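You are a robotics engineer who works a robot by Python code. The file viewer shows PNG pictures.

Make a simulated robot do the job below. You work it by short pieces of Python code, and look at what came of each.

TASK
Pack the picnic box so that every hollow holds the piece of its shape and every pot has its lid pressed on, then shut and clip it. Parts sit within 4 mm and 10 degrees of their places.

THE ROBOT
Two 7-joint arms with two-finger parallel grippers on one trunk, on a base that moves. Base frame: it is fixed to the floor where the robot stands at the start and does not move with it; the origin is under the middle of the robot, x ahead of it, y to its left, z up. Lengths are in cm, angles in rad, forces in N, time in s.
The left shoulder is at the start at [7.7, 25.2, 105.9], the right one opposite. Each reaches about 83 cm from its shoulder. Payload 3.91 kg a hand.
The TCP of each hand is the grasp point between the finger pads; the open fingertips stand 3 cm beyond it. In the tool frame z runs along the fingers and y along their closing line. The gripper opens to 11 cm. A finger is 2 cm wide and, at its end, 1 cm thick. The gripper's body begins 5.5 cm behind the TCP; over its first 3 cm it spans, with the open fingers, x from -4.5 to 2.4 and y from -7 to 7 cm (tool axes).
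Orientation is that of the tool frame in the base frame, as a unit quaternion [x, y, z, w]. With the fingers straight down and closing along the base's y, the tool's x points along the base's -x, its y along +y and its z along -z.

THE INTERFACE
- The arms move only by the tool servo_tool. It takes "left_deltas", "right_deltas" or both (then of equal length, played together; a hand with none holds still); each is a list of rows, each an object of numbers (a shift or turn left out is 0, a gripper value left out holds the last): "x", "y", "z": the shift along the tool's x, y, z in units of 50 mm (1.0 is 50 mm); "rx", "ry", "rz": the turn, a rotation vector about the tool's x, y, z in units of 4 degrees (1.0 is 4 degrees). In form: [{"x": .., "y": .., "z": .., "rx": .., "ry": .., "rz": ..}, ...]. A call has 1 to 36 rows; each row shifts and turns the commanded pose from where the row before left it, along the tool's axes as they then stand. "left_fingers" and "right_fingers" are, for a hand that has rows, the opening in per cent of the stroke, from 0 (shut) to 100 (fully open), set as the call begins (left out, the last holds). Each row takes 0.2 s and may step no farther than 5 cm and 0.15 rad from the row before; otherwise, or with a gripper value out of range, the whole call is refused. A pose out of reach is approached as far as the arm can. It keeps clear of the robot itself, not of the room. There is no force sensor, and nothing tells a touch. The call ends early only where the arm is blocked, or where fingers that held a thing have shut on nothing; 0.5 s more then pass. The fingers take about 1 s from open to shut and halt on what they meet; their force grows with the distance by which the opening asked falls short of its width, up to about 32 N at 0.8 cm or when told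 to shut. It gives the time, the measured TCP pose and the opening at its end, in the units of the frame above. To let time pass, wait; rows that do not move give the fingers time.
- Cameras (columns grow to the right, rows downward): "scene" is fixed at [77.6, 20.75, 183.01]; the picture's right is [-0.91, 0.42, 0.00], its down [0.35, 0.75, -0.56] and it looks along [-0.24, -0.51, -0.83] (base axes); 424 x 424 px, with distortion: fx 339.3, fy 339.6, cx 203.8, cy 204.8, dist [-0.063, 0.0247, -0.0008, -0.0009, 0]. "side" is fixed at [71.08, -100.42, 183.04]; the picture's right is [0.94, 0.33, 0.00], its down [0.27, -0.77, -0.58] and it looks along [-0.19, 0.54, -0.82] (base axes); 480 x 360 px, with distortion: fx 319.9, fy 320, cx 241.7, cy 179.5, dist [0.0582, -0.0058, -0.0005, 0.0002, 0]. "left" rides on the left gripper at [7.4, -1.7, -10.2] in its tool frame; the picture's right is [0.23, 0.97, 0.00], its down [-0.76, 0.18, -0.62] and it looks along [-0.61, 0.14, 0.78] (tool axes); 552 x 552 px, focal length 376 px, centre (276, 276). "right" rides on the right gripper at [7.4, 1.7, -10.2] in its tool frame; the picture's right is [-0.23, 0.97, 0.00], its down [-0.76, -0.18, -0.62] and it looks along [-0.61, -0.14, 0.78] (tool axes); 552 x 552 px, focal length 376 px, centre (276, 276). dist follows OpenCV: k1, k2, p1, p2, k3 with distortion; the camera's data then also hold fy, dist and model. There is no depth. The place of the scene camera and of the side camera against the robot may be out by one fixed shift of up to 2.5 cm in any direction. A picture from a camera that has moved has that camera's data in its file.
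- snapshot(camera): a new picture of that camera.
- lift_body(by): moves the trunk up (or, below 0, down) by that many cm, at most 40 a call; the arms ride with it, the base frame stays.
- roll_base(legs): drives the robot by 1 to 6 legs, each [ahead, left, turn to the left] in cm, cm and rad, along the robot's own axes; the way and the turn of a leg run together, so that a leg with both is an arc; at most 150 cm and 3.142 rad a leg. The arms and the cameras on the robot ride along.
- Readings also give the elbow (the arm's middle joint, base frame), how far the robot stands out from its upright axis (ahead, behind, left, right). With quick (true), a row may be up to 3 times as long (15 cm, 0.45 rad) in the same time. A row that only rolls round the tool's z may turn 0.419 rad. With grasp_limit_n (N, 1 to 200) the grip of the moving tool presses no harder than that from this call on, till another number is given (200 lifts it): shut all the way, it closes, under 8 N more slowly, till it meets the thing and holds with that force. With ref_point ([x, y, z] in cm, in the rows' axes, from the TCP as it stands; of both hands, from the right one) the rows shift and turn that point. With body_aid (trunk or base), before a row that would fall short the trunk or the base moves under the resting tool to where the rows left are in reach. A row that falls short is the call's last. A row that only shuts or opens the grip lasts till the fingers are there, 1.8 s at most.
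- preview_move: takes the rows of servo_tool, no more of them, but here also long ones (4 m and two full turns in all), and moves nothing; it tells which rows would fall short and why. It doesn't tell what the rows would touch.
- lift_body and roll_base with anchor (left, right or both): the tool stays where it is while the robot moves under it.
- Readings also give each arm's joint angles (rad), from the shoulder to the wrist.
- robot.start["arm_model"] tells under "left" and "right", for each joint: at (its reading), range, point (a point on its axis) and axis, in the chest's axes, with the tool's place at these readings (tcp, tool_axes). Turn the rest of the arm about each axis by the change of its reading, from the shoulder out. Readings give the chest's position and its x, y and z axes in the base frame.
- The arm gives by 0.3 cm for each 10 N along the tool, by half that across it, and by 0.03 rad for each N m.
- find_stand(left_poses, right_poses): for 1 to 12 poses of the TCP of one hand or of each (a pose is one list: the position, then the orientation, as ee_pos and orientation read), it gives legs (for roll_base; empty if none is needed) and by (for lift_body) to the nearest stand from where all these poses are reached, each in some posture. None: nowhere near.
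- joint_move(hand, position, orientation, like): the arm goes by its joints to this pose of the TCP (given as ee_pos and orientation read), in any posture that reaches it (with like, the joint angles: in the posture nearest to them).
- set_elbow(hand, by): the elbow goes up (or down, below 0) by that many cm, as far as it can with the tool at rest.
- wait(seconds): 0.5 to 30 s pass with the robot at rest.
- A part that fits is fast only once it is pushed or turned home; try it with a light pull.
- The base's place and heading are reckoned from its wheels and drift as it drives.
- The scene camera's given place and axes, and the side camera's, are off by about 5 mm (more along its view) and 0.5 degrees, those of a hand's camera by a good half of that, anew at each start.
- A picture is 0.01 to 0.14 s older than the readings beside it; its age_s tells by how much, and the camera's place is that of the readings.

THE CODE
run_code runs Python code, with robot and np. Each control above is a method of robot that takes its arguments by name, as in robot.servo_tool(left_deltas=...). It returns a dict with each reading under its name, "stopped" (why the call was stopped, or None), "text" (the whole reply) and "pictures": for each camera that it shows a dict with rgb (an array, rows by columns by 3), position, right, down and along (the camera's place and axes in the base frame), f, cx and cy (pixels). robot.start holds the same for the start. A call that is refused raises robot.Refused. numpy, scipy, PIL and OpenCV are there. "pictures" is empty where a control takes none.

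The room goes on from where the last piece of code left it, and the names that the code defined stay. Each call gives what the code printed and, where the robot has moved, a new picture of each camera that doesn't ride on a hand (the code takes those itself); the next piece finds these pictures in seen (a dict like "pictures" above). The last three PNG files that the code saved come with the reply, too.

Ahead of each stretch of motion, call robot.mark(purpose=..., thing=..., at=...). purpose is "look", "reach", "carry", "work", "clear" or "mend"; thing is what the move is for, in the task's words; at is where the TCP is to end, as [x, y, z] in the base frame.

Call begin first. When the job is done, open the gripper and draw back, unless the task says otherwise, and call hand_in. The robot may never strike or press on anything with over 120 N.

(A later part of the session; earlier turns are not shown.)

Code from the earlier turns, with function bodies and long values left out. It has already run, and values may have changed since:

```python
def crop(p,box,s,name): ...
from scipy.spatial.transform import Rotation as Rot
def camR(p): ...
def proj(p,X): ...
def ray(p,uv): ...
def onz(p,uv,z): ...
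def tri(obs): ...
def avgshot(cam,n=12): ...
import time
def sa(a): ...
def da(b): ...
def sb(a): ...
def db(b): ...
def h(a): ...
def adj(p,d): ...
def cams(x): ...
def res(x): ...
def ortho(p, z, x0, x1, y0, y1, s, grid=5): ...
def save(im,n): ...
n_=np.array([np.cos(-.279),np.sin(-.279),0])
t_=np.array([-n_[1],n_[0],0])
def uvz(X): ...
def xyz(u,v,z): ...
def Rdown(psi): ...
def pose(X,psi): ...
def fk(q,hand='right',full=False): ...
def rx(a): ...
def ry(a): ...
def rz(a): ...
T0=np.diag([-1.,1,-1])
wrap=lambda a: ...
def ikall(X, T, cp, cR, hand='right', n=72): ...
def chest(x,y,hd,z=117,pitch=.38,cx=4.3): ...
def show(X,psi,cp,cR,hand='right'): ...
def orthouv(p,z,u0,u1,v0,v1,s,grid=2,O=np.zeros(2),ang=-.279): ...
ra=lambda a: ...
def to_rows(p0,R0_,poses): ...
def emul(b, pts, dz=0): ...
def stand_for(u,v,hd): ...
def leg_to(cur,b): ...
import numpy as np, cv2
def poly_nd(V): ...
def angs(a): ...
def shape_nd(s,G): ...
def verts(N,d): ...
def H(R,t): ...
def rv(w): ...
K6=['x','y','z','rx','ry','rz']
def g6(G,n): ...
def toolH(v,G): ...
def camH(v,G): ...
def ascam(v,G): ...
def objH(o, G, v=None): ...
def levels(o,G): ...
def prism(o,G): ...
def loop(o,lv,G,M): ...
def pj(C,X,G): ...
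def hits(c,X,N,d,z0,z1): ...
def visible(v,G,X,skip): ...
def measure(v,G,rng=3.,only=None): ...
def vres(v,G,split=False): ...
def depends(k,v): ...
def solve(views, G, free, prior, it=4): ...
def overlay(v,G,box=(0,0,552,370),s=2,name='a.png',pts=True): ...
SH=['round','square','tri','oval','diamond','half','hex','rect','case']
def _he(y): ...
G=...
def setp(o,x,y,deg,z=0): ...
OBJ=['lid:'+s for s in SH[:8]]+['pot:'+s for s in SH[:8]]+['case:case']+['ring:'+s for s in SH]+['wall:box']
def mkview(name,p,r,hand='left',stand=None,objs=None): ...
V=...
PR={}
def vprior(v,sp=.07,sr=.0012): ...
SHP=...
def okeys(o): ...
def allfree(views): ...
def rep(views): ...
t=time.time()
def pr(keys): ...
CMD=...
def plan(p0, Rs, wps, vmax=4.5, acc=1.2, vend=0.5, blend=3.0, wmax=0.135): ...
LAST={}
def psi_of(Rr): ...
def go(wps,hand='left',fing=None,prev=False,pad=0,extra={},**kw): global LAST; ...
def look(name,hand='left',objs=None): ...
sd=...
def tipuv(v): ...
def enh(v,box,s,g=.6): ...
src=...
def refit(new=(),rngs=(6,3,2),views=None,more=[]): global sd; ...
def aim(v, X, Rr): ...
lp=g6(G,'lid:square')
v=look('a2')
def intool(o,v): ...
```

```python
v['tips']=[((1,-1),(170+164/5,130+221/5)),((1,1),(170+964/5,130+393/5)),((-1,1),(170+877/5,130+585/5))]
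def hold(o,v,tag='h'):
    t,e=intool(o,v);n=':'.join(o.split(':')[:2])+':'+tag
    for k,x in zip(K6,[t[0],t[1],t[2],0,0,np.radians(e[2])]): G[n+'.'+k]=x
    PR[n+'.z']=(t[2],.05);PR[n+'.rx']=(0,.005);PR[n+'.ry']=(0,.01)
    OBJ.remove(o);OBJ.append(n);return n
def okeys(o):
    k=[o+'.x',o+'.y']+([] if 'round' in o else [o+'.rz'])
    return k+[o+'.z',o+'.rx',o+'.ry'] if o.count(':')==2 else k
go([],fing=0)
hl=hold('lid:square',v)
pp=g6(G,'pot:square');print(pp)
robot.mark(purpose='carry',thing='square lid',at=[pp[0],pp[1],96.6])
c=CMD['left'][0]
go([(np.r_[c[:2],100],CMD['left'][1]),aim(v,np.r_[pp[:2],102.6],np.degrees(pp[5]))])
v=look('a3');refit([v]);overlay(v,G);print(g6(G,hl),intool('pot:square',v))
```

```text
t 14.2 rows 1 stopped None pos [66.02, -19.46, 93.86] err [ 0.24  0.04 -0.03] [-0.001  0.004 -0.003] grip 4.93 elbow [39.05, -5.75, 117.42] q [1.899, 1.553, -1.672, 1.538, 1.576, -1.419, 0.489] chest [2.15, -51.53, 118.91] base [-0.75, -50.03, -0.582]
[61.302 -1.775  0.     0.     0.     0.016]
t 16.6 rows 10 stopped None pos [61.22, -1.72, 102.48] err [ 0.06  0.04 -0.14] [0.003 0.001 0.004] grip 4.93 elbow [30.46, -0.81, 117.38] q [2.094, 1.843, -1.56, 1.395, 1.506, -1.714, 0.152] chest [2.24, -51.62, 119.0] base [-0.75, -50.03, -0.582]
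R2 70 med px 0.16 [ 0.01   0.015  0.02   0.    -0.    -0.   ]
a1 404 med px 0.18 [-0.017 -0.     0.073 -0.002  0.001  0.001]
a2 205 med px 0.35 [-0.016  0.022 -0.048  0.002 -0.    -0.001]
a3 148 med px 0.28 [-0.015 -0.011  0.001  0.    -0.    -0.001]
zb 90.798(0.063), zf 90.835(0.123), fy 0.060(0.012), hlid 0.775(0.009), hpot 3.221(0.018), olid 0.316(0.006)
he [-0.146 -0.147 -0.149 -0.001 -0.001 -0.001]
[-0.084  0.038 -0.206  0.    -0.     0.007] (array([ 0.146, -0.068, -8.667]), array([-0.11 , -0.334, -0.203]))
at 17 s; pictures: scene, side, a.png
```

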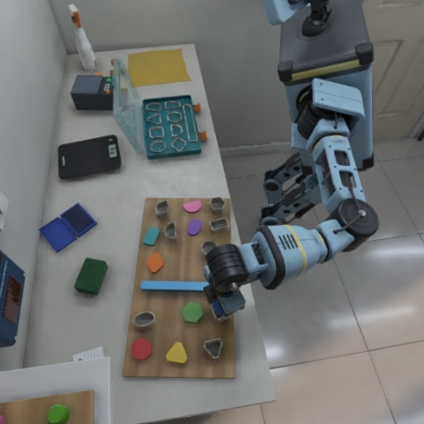

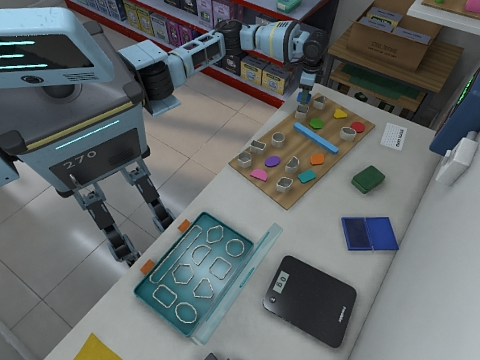

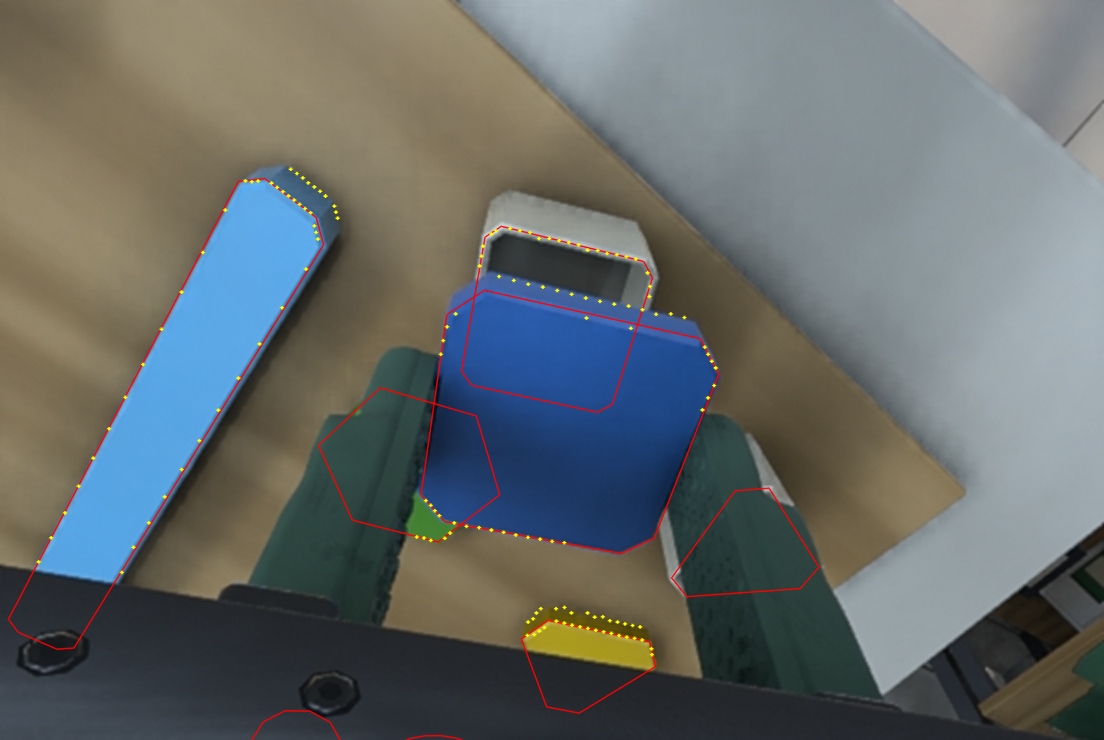

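```python
src=src.replace("lv=='bot' and fc<.25","lv=='bot' and fc<.15");exec(src)
refit([v],rngs=(3,2))
def relpose(ho,to,v,sym=360):
    # held part against its target: offset (world), tilt and turn in degrees
    A=objH(ho,G,v);B=objH(to,G,v);w=np.degrees(Rot.from_matrix(A[:3,:3]@B[:3,:3].T).as_euler('XYZ'));w[2]=(w[2]+sym/2)%sym-sym/2
    return (A[:3,3]-B[:3,3]).round(3),w.round(2)
def onto(ho,to,v,dz,yaw=0,dxy=(0,0)):
    B=objH(to,G,v)@H(rz(np.radians(yaw)),[0,0,dz]);B[:2,3]+=dxy;T=B@np.linalg.inv(objH(ho,G,v))@toolH(v,G)
    return aim(v,T[:3,3],Rot.from_matrix(T[:3,:3]))
print(relpose(hl,'pot:square',v))
go([onto(hl,'pot:square',v,G['hpot']+.3)],vend=.25)
v=look('a4');refit([v]);overlay(v,G,(150,70,400,300),4);print(g6(G,hl),relpose(hl,'pot:square',v))
```

```text
R2 70 med px 0.18 [ 0.008  0.014  0.016  0.    -0.    -0.   ]
a1 443 med px 0.19 [-0.017  0.     0.08  -0.002  0.001  0.001]
a2 211 med px 0.37 [-0.012  0.019 -0.042  0.002  0.    -0.001]
a3 168 med px 0.33 [-0.016 -0.011 -0.014  0.    -0.001 -0.001]
zb 90.799(0.063), zf 90.827(0.122), fy 0.060(0.012), hlid 0.774(0.009), hpot 3.235(0.018), olid 0.319(0.005)
he [-0.14  -0.146 -0.144 -0.001 -0.001 -0.001]
(array([-0.175,  0.073,  8.447]), array([0.15, 0.19, 0.23]))
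t 17.9 rows 5 stopped None pos [61.5, -1.86, 97.4] err [ 0.18 -0.04 -0.3 ] [ 0.003 -0.001 -0.002] grip 4.93 elbow [30.51, -0.7, 116.88] q [2.094, 1.852, -1.712, 1.398, 1.534, -1.557, 0.145] chest [2.24, -51.62, 119.02] base [-0.75, -50.03, -0.582]
a1 442 med px 0.19 [-0.003  0.006  0.092 -0.002  0.001  0.001]
a2 213 med px 0.38 [ 0.003  0.022 -0.026  0.003  0.    -0.001]
a3 168 med px 0.31 [-0.013  0.004 -0.002  0.    -0.001 -0.001]
a4 128 med px 0.50 [-0.033 -0.026 -0.068 -0.     0.001  0.   ]
zb 90.809(0.058), zf 90.796(0.122), fy 0.056(0.012), hlid 0.775(0.009), hpot 3.246(0.018), olid 0.320(0.005)
he [-0.145 -0.139 -0.133 -0.001 -0.001 -0.001]
[-0.099  0.02  -0.189  0.    -0.01   0.001] (array([ 0.043, -0.008,  3.373]), array([-0.04, -0.65, -0.32]))
at 18 s; pictures: scene, side, a.png
```

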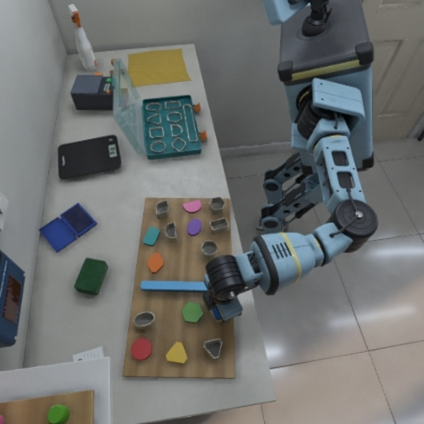

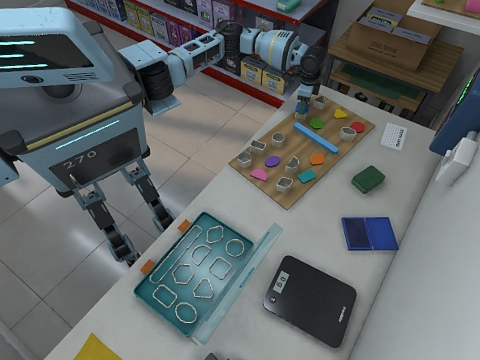

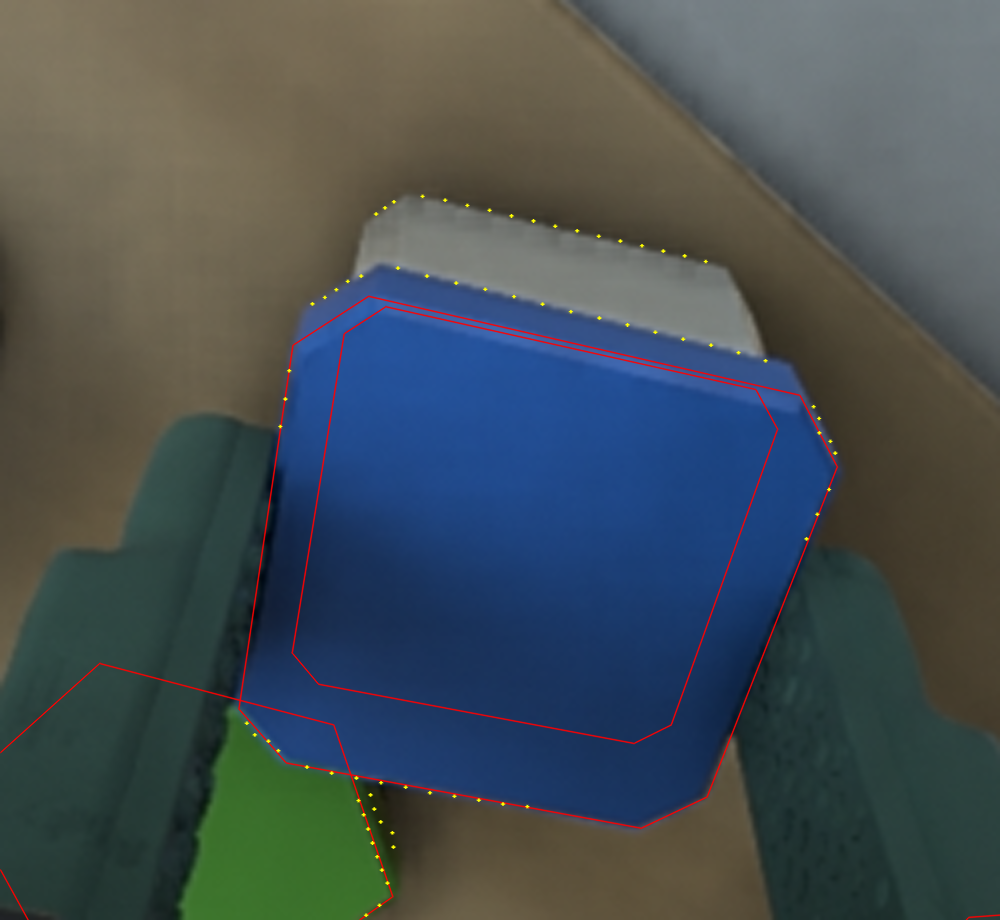

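```python
robot.mark(purpose='work',thing='square lid',at=[pp[0],pp[1],96.6])
go([onto(hl,'pot:square',v,G['hpot']-.58-.6)],vmax=.35,vend=.3,acc=.4,pad=1)
v=look('a5')
def local(v,objs,rngs=(6,3,2)):
    global sd
    for rng in rngs:
        measure(v,G,rng);sd=solve([v],G,vprior(v)+sum([okeys(o) for o in objs],[]),PR,3)
    rep([v])
def retag(o,tag,v,sz=.2,sr=.03):
    n=':'.join(o.split(':')[:2])+':'+tag
    for k,x in zip(K6,g6(G,o)): G[n+'.'+k]=x
    PR[n+'.z']=(G[n+'.z'],sz);PR[n+'.rx']=(G[n+'.rx'],sr);PR[n+'.ry']=(G[n+'.ry'],sr)
    for k in('x','y'): PR[n+'.'+k]=(G[n+'.'+k],.2)
    PR[n+'.rz']=(G[n+'.rz'],.05)
    for l in (OBJ,v['objs']): l.remove(o);l.append(n)
    return n
hl=retag(hl,'h2',v);po=retag('pot:square','m',v,.001,.0001)
local(v,[hl,po]);overlay(v,G,(150,70,400,300),4);print(g6(G,hl),relpose(hl,po,v),g6(G,po)-g6(G,'pot:square'))
```

```text
t 19.2 rows 6 stopped None pos [61.42, -1.95, 96.65] err [ 0.1  -0.13  0.25] [ 0.001 -0.003  0.001] grip 4.93 elbow [30.99, -0.86, 117.16] q [2.082, 1.838, -1.733, 1.379, 1.55, -1.539, 0.147] chest [2.14, -51.58, 119.04] base [-0.75, -50.03, -0.582]
a5 123 med px 0.39 [ 0.024  0.06  -0.068  0.     0.     0.   ]
[-0.133 -0.007 -0.131 -0.024 -0.02  -0.008] (array([ 0.057, -0.034,  2.708]), array([-1.41, -0.55,  0.32])) [-0.071 -0.098 -0.     0.    -0.    -0.013]
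at 19 s; pictures: scene, side, a.png
```

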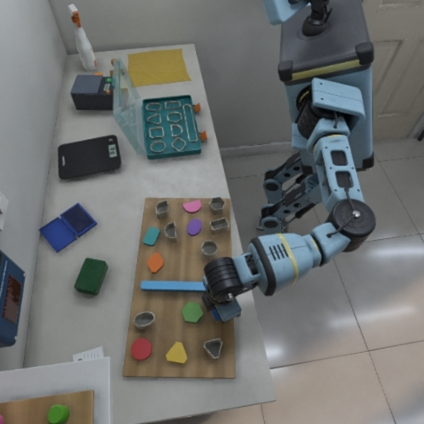

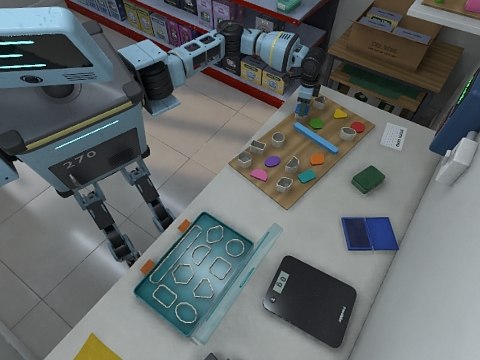

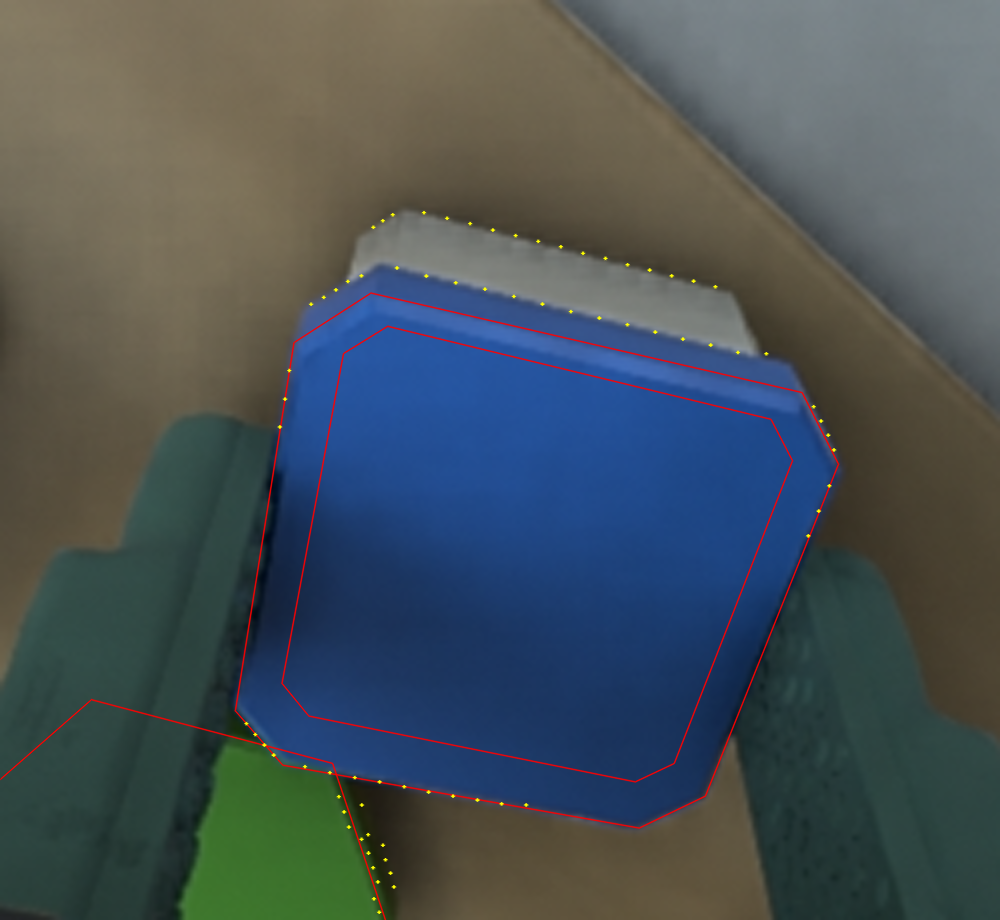

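```python
v5=v
go([(CMD['left'][0]+[0,0,-.5],CMD['left'][1])],vmax=.3,vend=.3,acc=.4,pad=1)
v=look('a6')
local(v,[]);overlay(v,G,(150,70,400,300),4);print(relpose(hl,po,v),toolH(v,G)[:3,3]-toolH(v5,G)[:3,3])
```

```text
t 20.0 rows 3 stopped None pos [61.38, -2.06, 96.56] err [ 0.06 -0.24  0.66] [ 0.001 -0.005  0.001] grip 4.93 elbow [30.99, -0.86, 117.16] q [2.079, 1.836, -1.735, 1.377, 1.55, -1.531, 0.145] chest [2.12, -51.75, 119.1] base [-0.75, -50.03, -0.582]
a6 123 med px 0.55 [ 0.03   0.105 -0.046 -0.     0.     0.   ]
(array([ 0.075, -0.038,  2.621]), array([-1.45, -0.69,  0.33])) [ 0.01  -0.001 -0.086]
at 20 s; pictures: scene, side, a.png
```

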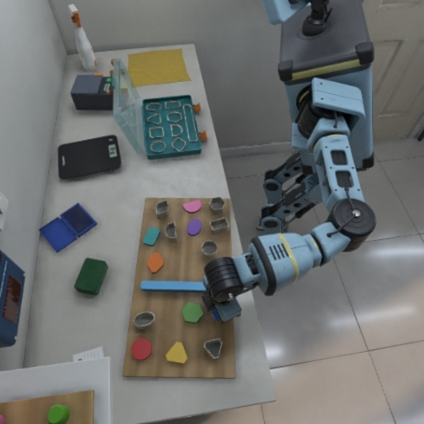

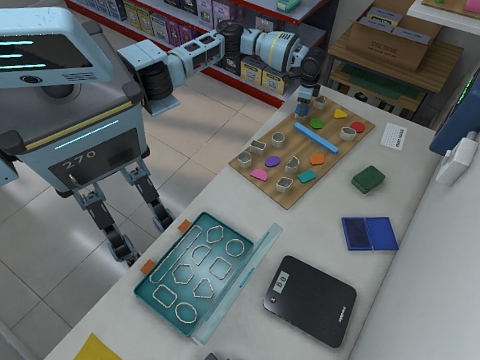

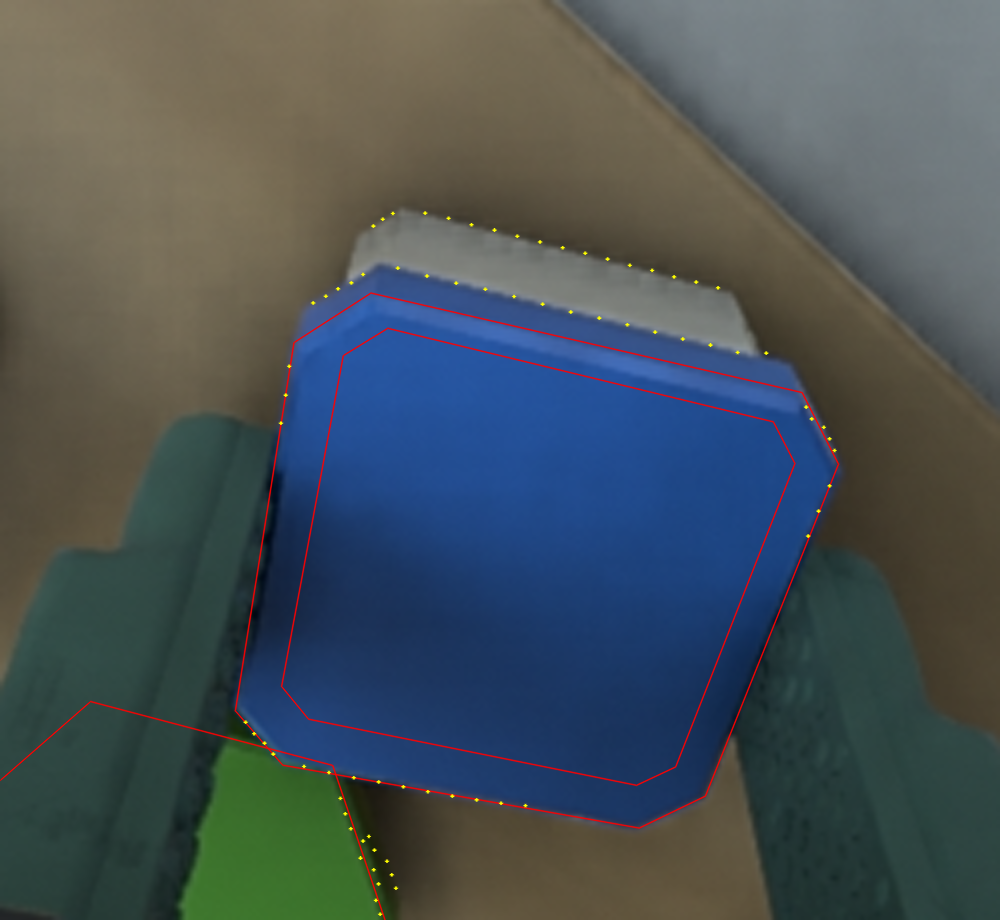

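```python
rg=objH('ring:square',G)
robot.mark(purpose='carry',thing='square pot with its lid',at=[rg[0,3],rg[1,3],96.6])
go([(CMD['left'][0]+[0,0,2.5],CMD['left'][1])],acc=.8)
v=look('a7')
v['objs'].remove(po)
local(v,[]);overlay(v,G,(150,70,400,300),4);overlay(v,G,name='b.png')
```

```text
t 21.4 rows 4 stopped None pos [61.36, -1.7, 98.32] err [ 0.04  0.12 -0.08] [0.    0.001 0.001] grip 4.93 elbow [30.79, -0.91, 117.08] q [2.075, 1.841, -1.677, 1.382, 1.541, -1.59, 0.145] chest [2.2, -51.59, 118.94] base [-0.75, -50.03, -0.582]
a7 104 med px 0.37 [ 0.049  0.044 -0.064  0.    -0.    -0.   ]
at 21 s; pictures: scene, side, a.png, b.png
```

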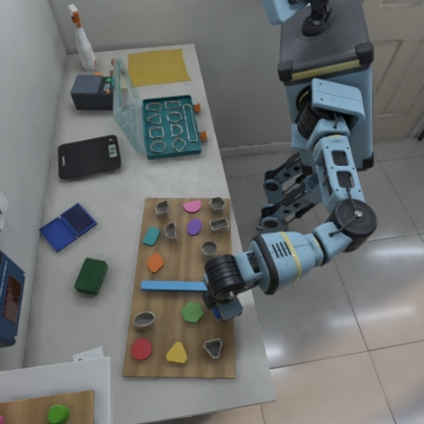

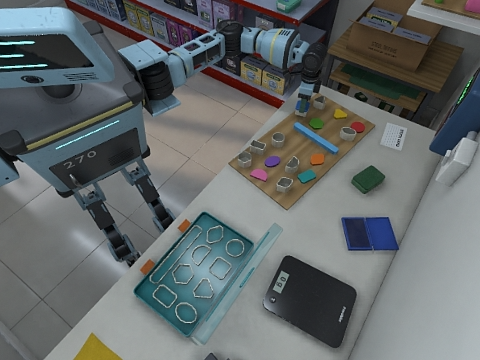

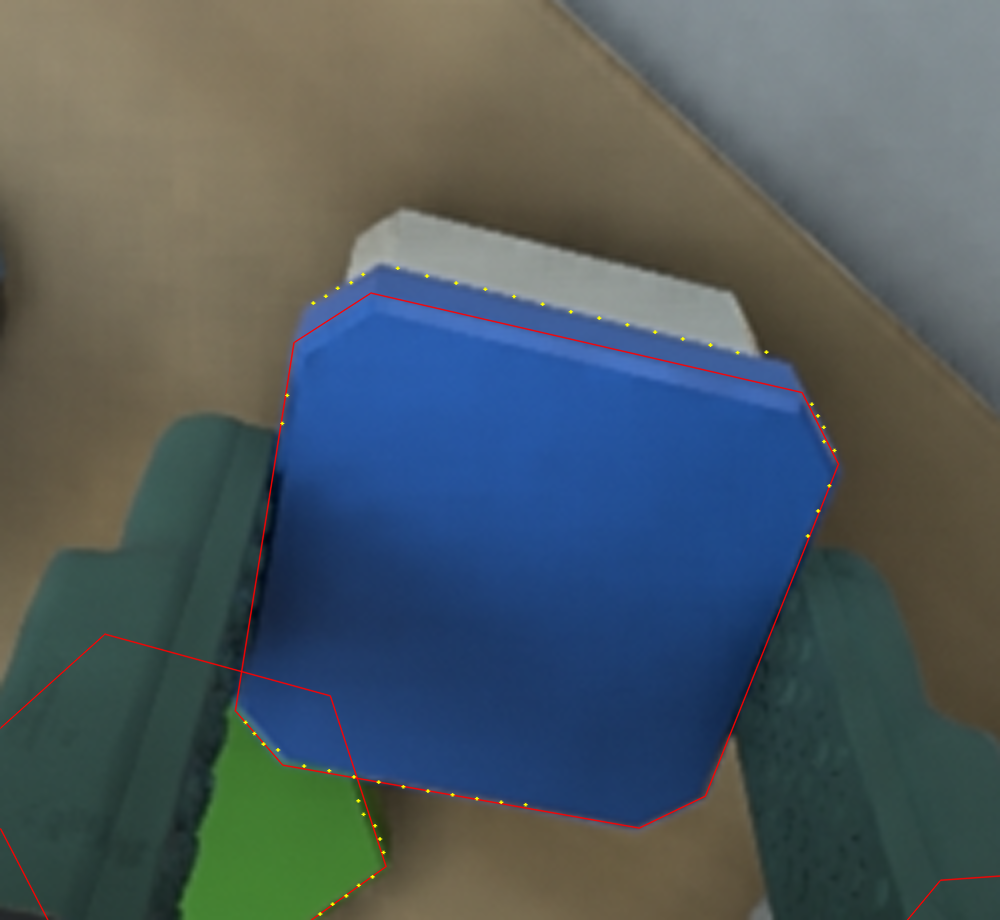

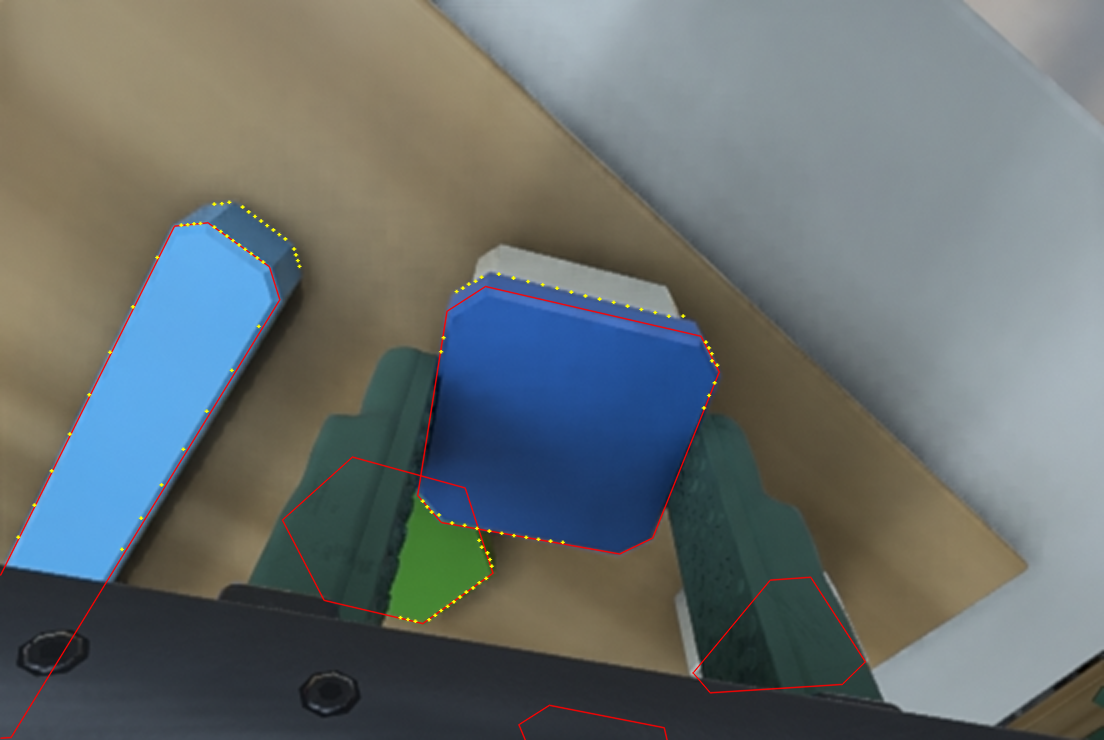

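```python
def holdpot(hl,v):
    n='pot:'+hl.split(':')[1]+':h';d=g6(G,hl)
    for k,x in zip(K6,[d[0],d[1],d[2]-(G['hpot']-.6),0,0,d[5]]): G[n+'.'+k]=x
    for k,s_ in zip(K6,[.06,.06,.03,.003,.003,.03]): PR[n+'.'+k]=(G[n+'.'+k],s_)
    for l in(OBJ,v['objs']):
        for o in list(l):
            if o.startswith('pot:'+hl.split(':')[1]): l.remove(o)
        l.append(n)
    return n
for w in V[-3:]+[dict(objs=OBJ)]:
    w['objs'].remove('lid:square:h2');w['objs'].append('lid:square:h')
hl='lid:square:h'
V[:]=[w for w in V if w['name'] not in('a5','a6')]
hp=holdpot(hl,v);local(v,[hp]);print(g6(G,hl),g6(G,hp))
def nominal(ho,B):
    # tool pose that puts the held part at frame B
    d=g6(G,ho);T=B@np.linalg.inv(H(T0,[0,0,3])@H(rz(d[5]),d[:3]));return T[:3,3],Rot.from_matrix(T[:3,:3])
tg=nominal(hp,objH('ring:square',G)@H(np.eye(3),[0,0,5]));print(tg[0],psi_of(tg[1]))
c=CMD['left'][0]
go([(np.r_[c[:2],103],CMD['left'][1]),(np.r_[(tg[0]-2*n_+10*t_)[:2],103],tg[1]),tg])
v=look('a8');v['potsign']={hp:-1};refit([v]);overlay(v,G);print(relpose(hp,'ring:square',v))
```

```text
a7 120 med px 0.34 [ 0.042  0.054 -0.071  0.     0.    -0.   ]
[-0.099  0.02  -0.189  0.    -0.01   0.001] [-0.177  0.009 -2.841  0.    -0.    -0.012]
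[ 54.362 -72.217 101.638] -14.799454608391692
t 26.1 rows 21 stopped None pos [54.39, -72.29, 101.6] err [ 0.03 -0.07 -0.04] [0.002 0.002 0.002] grip 4.93 elbow [49.18, -41.89, 120.52] q [2.03, 0.358, -1.623, 1.279, 1.646, -1.569, 1.248] chest [2.2, -51.61, 118.91] base [-0.75, -50.03, -0.582]
a3 167 med px 0.38 [-0.021 -0.011  0.003  0.    -0.001 -0.   ]
a4 127 med px 0.39 [-0.051 -0.033 -0.057 -0.     0.001  0.   ]
a7 123 med px 0.26 [ 0.04   0.031 -0.05   0.    -0.    -0.   ]
a8 489 med px 0.37 [-0.007  0.006 -0.028  0.001  0.     0.001]
zb 90.790(0.054), zf 90.915(0.082), fy 0.055(0.012), hlid 0.775(0.008), hpot 3.260(0.017), olid 0.321(0.005)
he [-0.165 -0.149 -0.136 -0.001 -0.    -0.002]
(array([ 0.177, -0.048,  4.858]), array([0.21, 0.03, 0.2 ]))
at 26 s; pictures: scene, side, a.png
```

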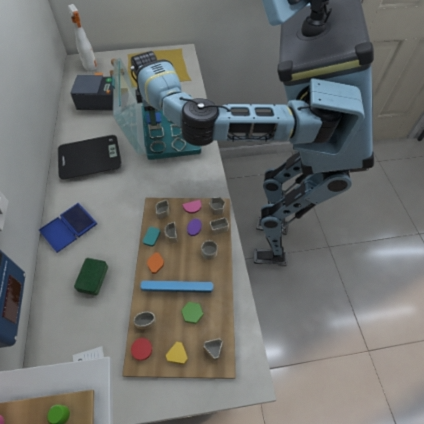

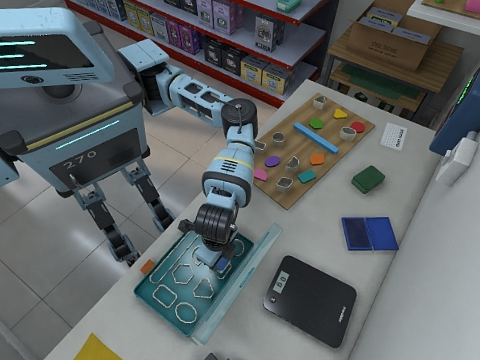

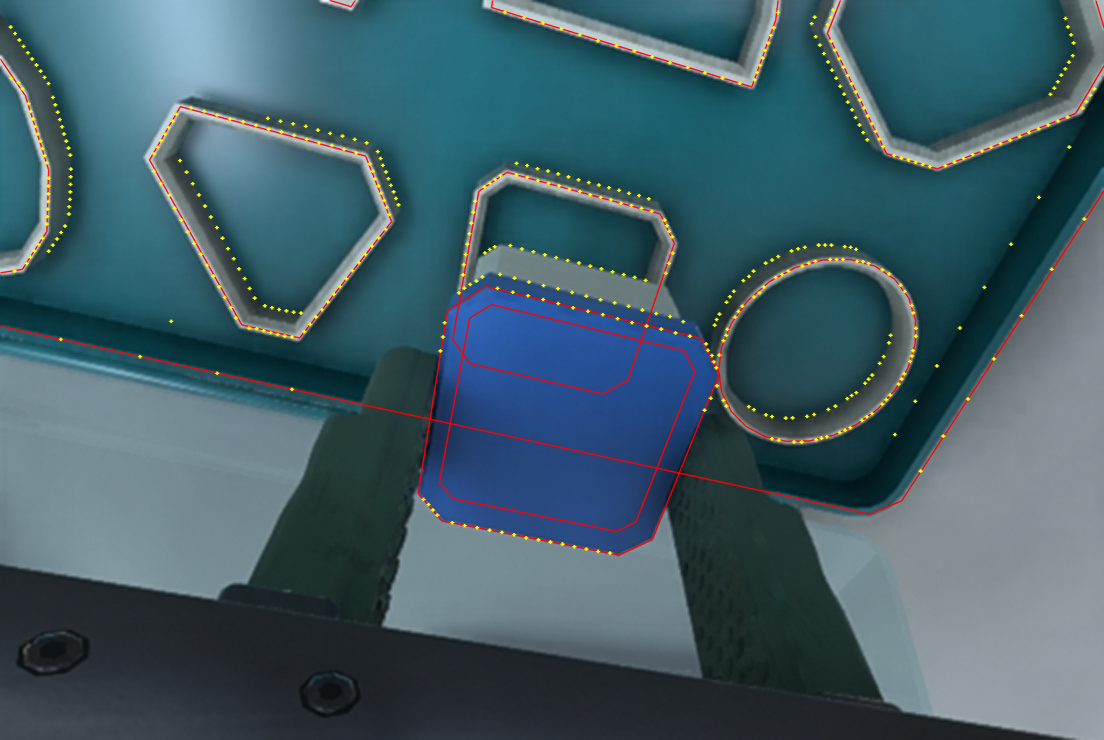

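```python
save(enh(v,(40,0,480,240),2.6,.8),'b.png')
go([onto(hp,'ring:square',v,1.6)],vend=.3)
v=look('a9');v['potsign']={hp:-1};refit([v]);overlay(v,G);print(relpose(hp,'ring:square',v));pr(SHP)
```

```text
t 27.4 rows 4 stopped None pos [54.29, -72.15, 98.23] err [ 0.11 -0.   -0.15] [-0.004  0.004 -0.003] grip 4.93 elbow [49.29, -41.59, 118.53] q [1.974, 0.367, -1.632, 1.293, 1.607, -1.518, 1.244] chest [2.2, -51.61, 118.91] base [-0.75, -50.03, -0.582]
a4 125 med px 0.35 [-0.052 -0.033 -0.053 -0.     0.001  0.   ]
a7 118 med px 0.21 [ 0.045  0.028 -0.049  0.    -0.    -0.   ]
a8 481 med px 0.26 [-0.001  0.047 -0.048 -0.    -0.     0.001]
a9 432 med px 0.27 [ 0.003 -0.066  0.022  0.001 -0.     0.   ]
zb 90.791(0.054), zf 90.905(0.070), fy 0.050(0.012), hlid 0.771(0.008), hpot 3.251(0.017), olid 0.320(0.005)
he [-0.154 -0.151 -0.108 -0.001 -0.002 -0.002]
(array([-0.019, -0.01 ,  1.558]), array([-0.35,  0.12, -0.34]))
round.a 2.325(0.007), square.a 2.181(0.006), square.c 2.819(0.007), hex.a 2.316(0.006), tri.a 2.563(0.008), tri.b 1.772(0.006), rect.a 2.675(0.010), rect.b 1.571(0.007), rect.c 0.390(0.019), case.a 10.004(0.022), case.b 1.157(0.008), case.c 0.490(0.020), oval.a 2.764(0.015), oval.b 1.834(0.012), diamond.a 2.848(0.010), diamond.b 2.076(0.009), diamond.c 0.394(0.011), diamond.d 0.565(0.010), half.a 1.680(0.006), half.b 2.667(0.009), half.c 2.471(0.028), box.a 9.763(0.019), box.b 15.378(0.027), hlid 0.771(0.008), hpot 3.251(0.017), hcase 1.824(0.029), hring 1.104(0.012), hringc 0.988(0.039), hwall 1.881(0.021), olid 0.320(0.005), oring 0.356(0.007)
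at 27 s; pictures: scene, side, b.png, a.png
```

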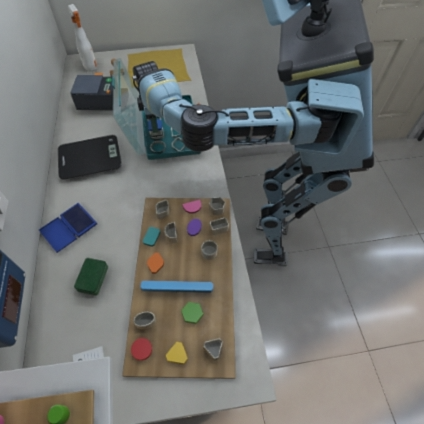

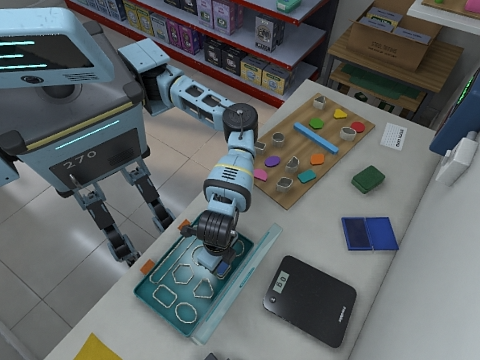

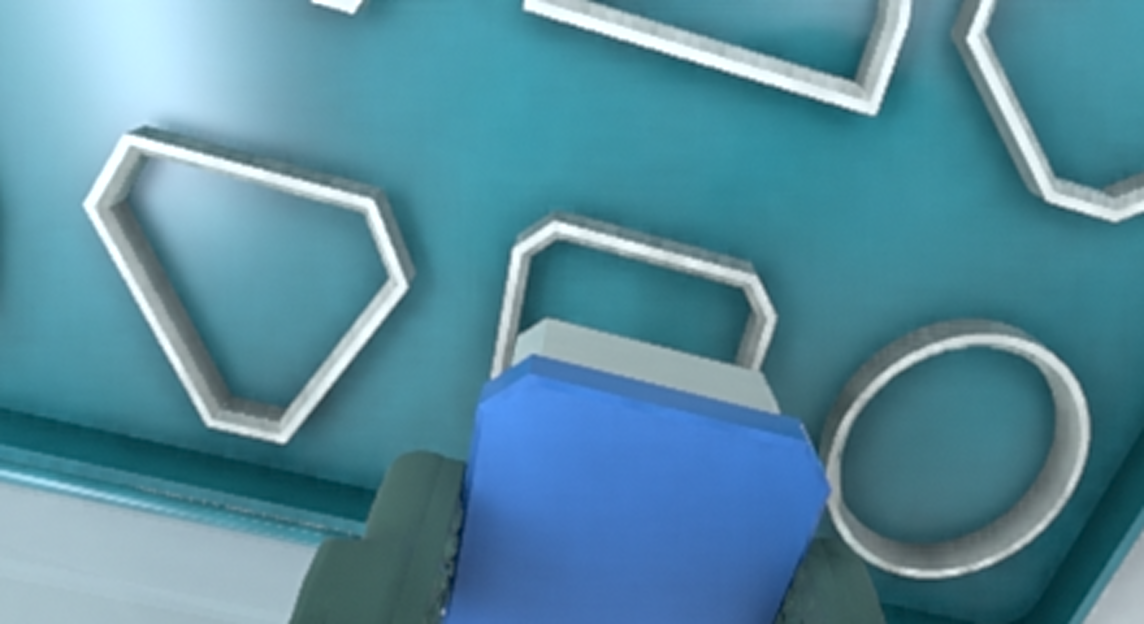

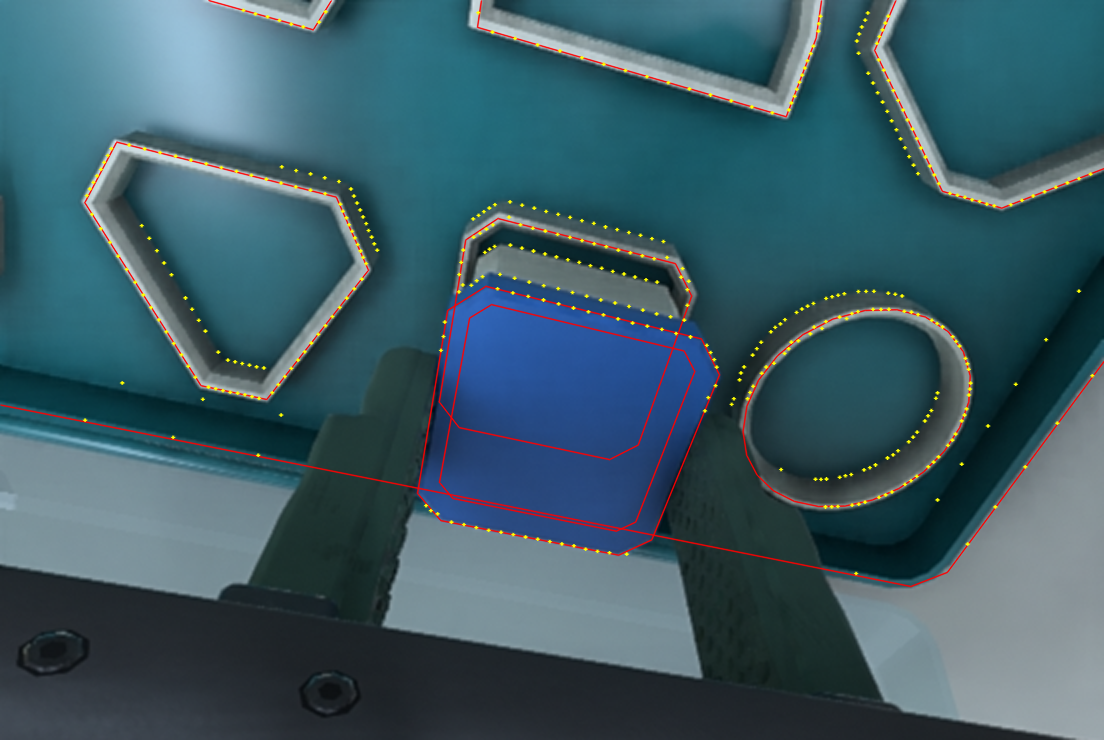

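```python
go([onto(hp,'ring:square',v,-.3)],vmax=.5,vend=.3,acc=.5)
v=look('a10');v['potsign']={hp:-1};local(v,[]);overlay(v,G);print(relpose(hp,'ring:square',v))
save(enh(v,(170,70,400,290),4,.8),'b.png')
```

```text
t 28.6 rows 5 stopped None pos [54.3, -72.33, 96.94] err [ 0.11 -0.16  0.42] [-0.     0.002  0.001] grip 4.93 elbow [49.65, -42.05, 118.33] q [1.967, 0.358, -1.667, 1.283, 1.611, -1.489, 1.251] chest [2.08, -51.57, 118.97] base [-0.75, -50.03, -0.582]
a10 398 med px 0.34 [ 0.005  0.084 -0.045  0.001  0.     0.001]
(array([-0.015,  0.033,  0.246]), array([ 0.1 , -0.07,  0.23]))
at 29 s; pictures: scene, side, a.png, b.png
```

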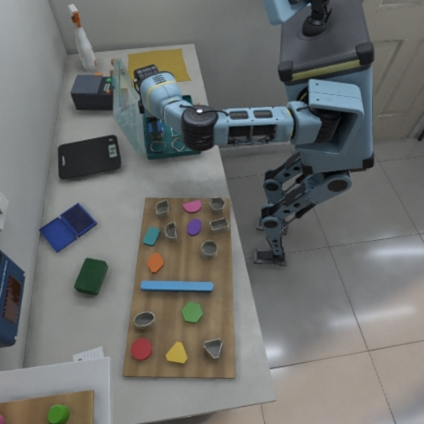

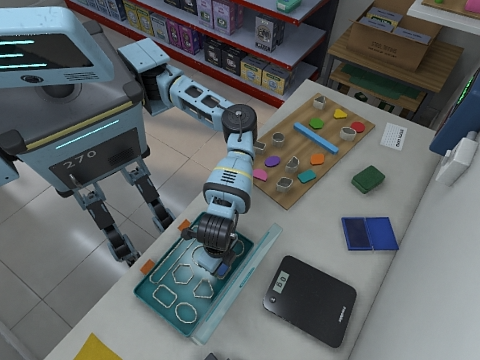

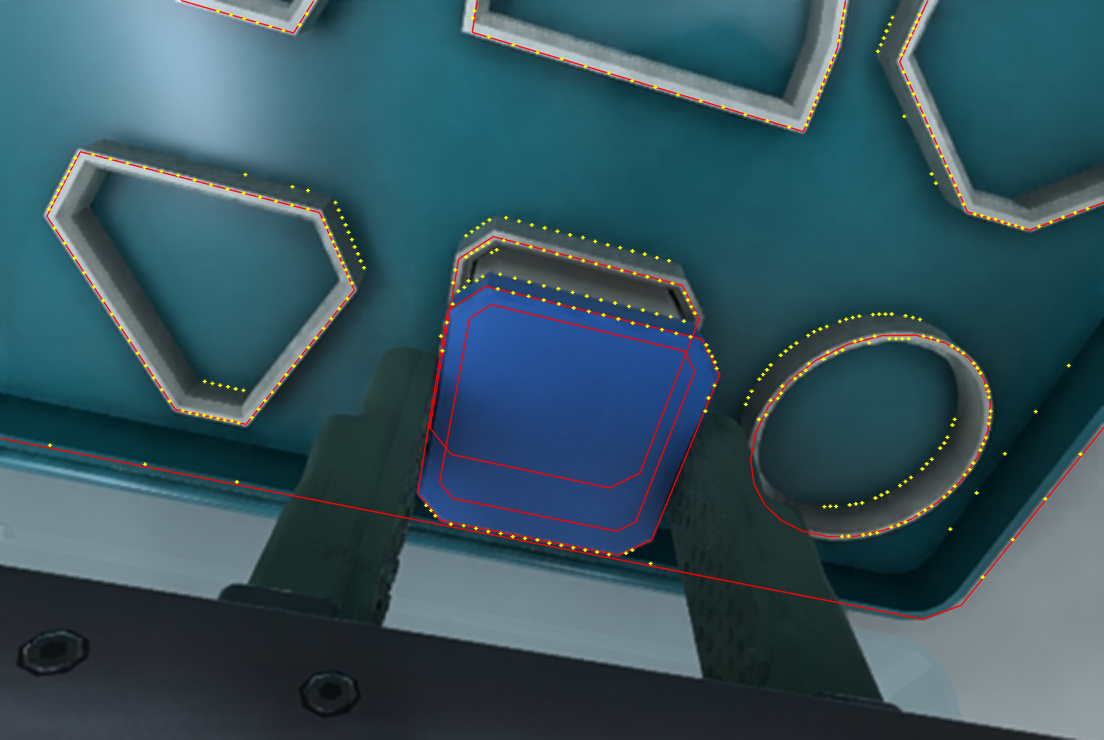

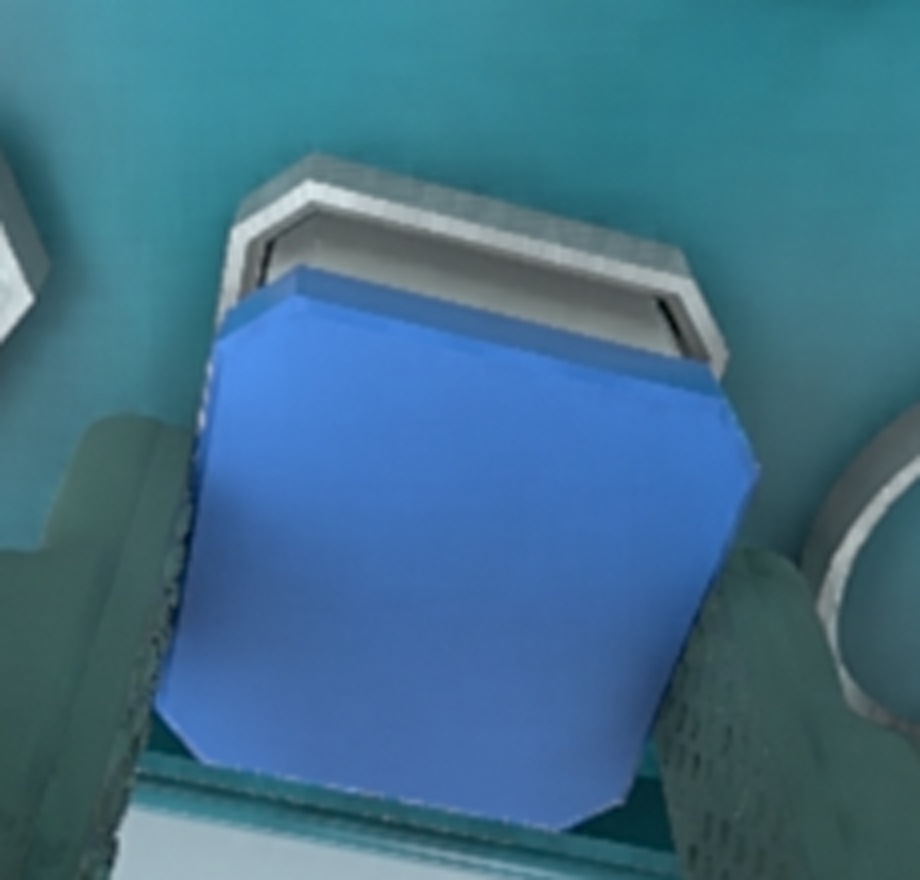

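```python
src=src.replace("'inb':(G['oring']-.1,0.),'bot':(G['oring']+.1,0.)","'inb':(G['oin'],0.),'bot':(G['oout'],0.)");exec(src)
G['oin']=G['oring']-.12;G['oout']=G['oring']+.1;SHP+=['oin','oout'];PR['oin']=(.2,.2);PR['oout']=(.45,.2)
refit(V[-3:]+[V[1],V[3]],rngs=(4,4,3,3));pr(SHP);print(relpose(hp,'ring:square',v));overlay(v,G)
```

```text
a7 128 med px 0.29 [ 0.047  0.03  -0.057  0.    -0.    -0.   ]
a8 501 med px 0.14 [-0.002  0.02  -0.05  -0.    -0.001  0.   ]
a9 467 med px 0.14 [ 0.01  -0.09   0.034  0.001 -0.001  0.   ]
a10 452 med px 0.15 [ 0.013  0.058 -0.025  0.    -0.    -0.   ]
zb 90.780(0.053), zf 91.017(0.064), fy 0.047(0.012), hlid 0.769(0.008), hpot 3.257(0.017), olid 0.318(0.005)
he [-0.147 -0.149 -0.094 -0.001 -0.002 -0.002]
round.a 2.334(0.007), square.a 2.184(0.006), square.c 2.829(0.006), hex.a 2.318(0.006), tri.a 2.560(0.007), tri.b 1.759(0.006), rect.a 2.672(0.010), rect.b 1.570(0.007), rect.c 0.380(0.020), case.a 9.997(0.021), case.b 1.157(0.008), case.c 0.495(0.019), oval.a 2.782(0.014), oval.b 1.827(0.012), diamond.a 2.839(0.008), diamond.b 2.087(0.008), diamond.c 0.410(0.008), diamond.d 0.563(0.008), half.a 1.681(0.007), half.b 2.668(0.008), half.c 2.465(0.026), box.a 9.748(0.018), box.b 15.327(0.027), hlid 0.769(0.008), hpot 3.257(0.017), hcase 1.829(0.029), hring 1.016(0.017), hringc 0.811(0.039), hwall 1.837(0.018), olid 0.318(0.005), oring 0.371(0.007), oin 0.092(0.011), oout 0.410(0.009)
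(array([0.053, 0.015, 0.156]), array([ 0.06, -0.08,  0.17]))
at 29 s; pictures: a.png
```

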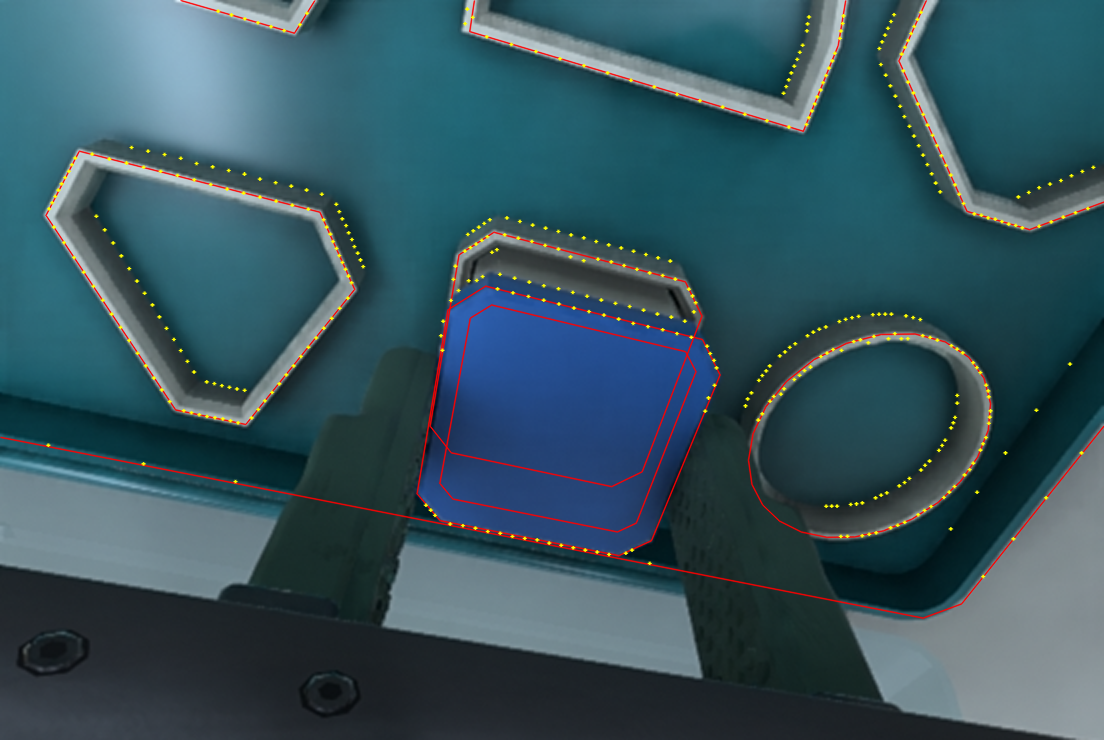

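```python
robot.mark(purpose='work',thing='square pot with its lid',at=[rg[0,3],rg[1,3],96.9])
v10=v
go([(CMD['left'][0]+[0,0,-.4],CMD['left'][1])],vmax=.3,vend=.3,acc=.4)
v=look('a11');v['potsign']={hp:-1};local(v,[]);print(relpose(hp,'ring:square',v))
def ecc(v1,v2,box):
    a=v1['sm'][box[1]:box[3],box[0]:box[2]].mean(2);b=v2['sm'][box[1]:box[3],box[0]:box[2]].mean(2)
    cc,W=cv2.findTransformECC(a,b,np.eye(2,3,dtype=np.float32),cv2.MOTION_TRANSLATION,(3,100,1e-6));return round(cc,3),W[:,2]
print(ecc(v10,v,(10,60,170,220)),ecc(v10,v,(400,140,520,280)),ecc(v10,v,(230,130,350,160)))
```

```text
t 29.2 rows 2 stopped None pos [54.3, -72.35, 96.92] err [ 0.11 -0.18  0.8 ] [-0.     0.002  0.001] grip 4.93 elbow [49.37, -42.08, 118.44] q [1.965, 0.356, -1.665, 1.279, 1.609, -1.489, 1.25] chest [2.04, -51.55, 118.97] base [-0.75, -50.03, -0.582]
a11 448 med px 0.15 [ 0.013  0.067 -0.022 -0.     0.     0.   ]
(array([0.05 , 0.002, 0.144]), array([ 0.04, -0.06,  0.18]))
(0.998, array([0.263, 0.094], dtype=float32)) (0.991, array([0.422, 0.168], dtype=float32)) (0.989, array([0.284, 0.083], dtype=float32))
at 29 s; pictures: scene, side
```

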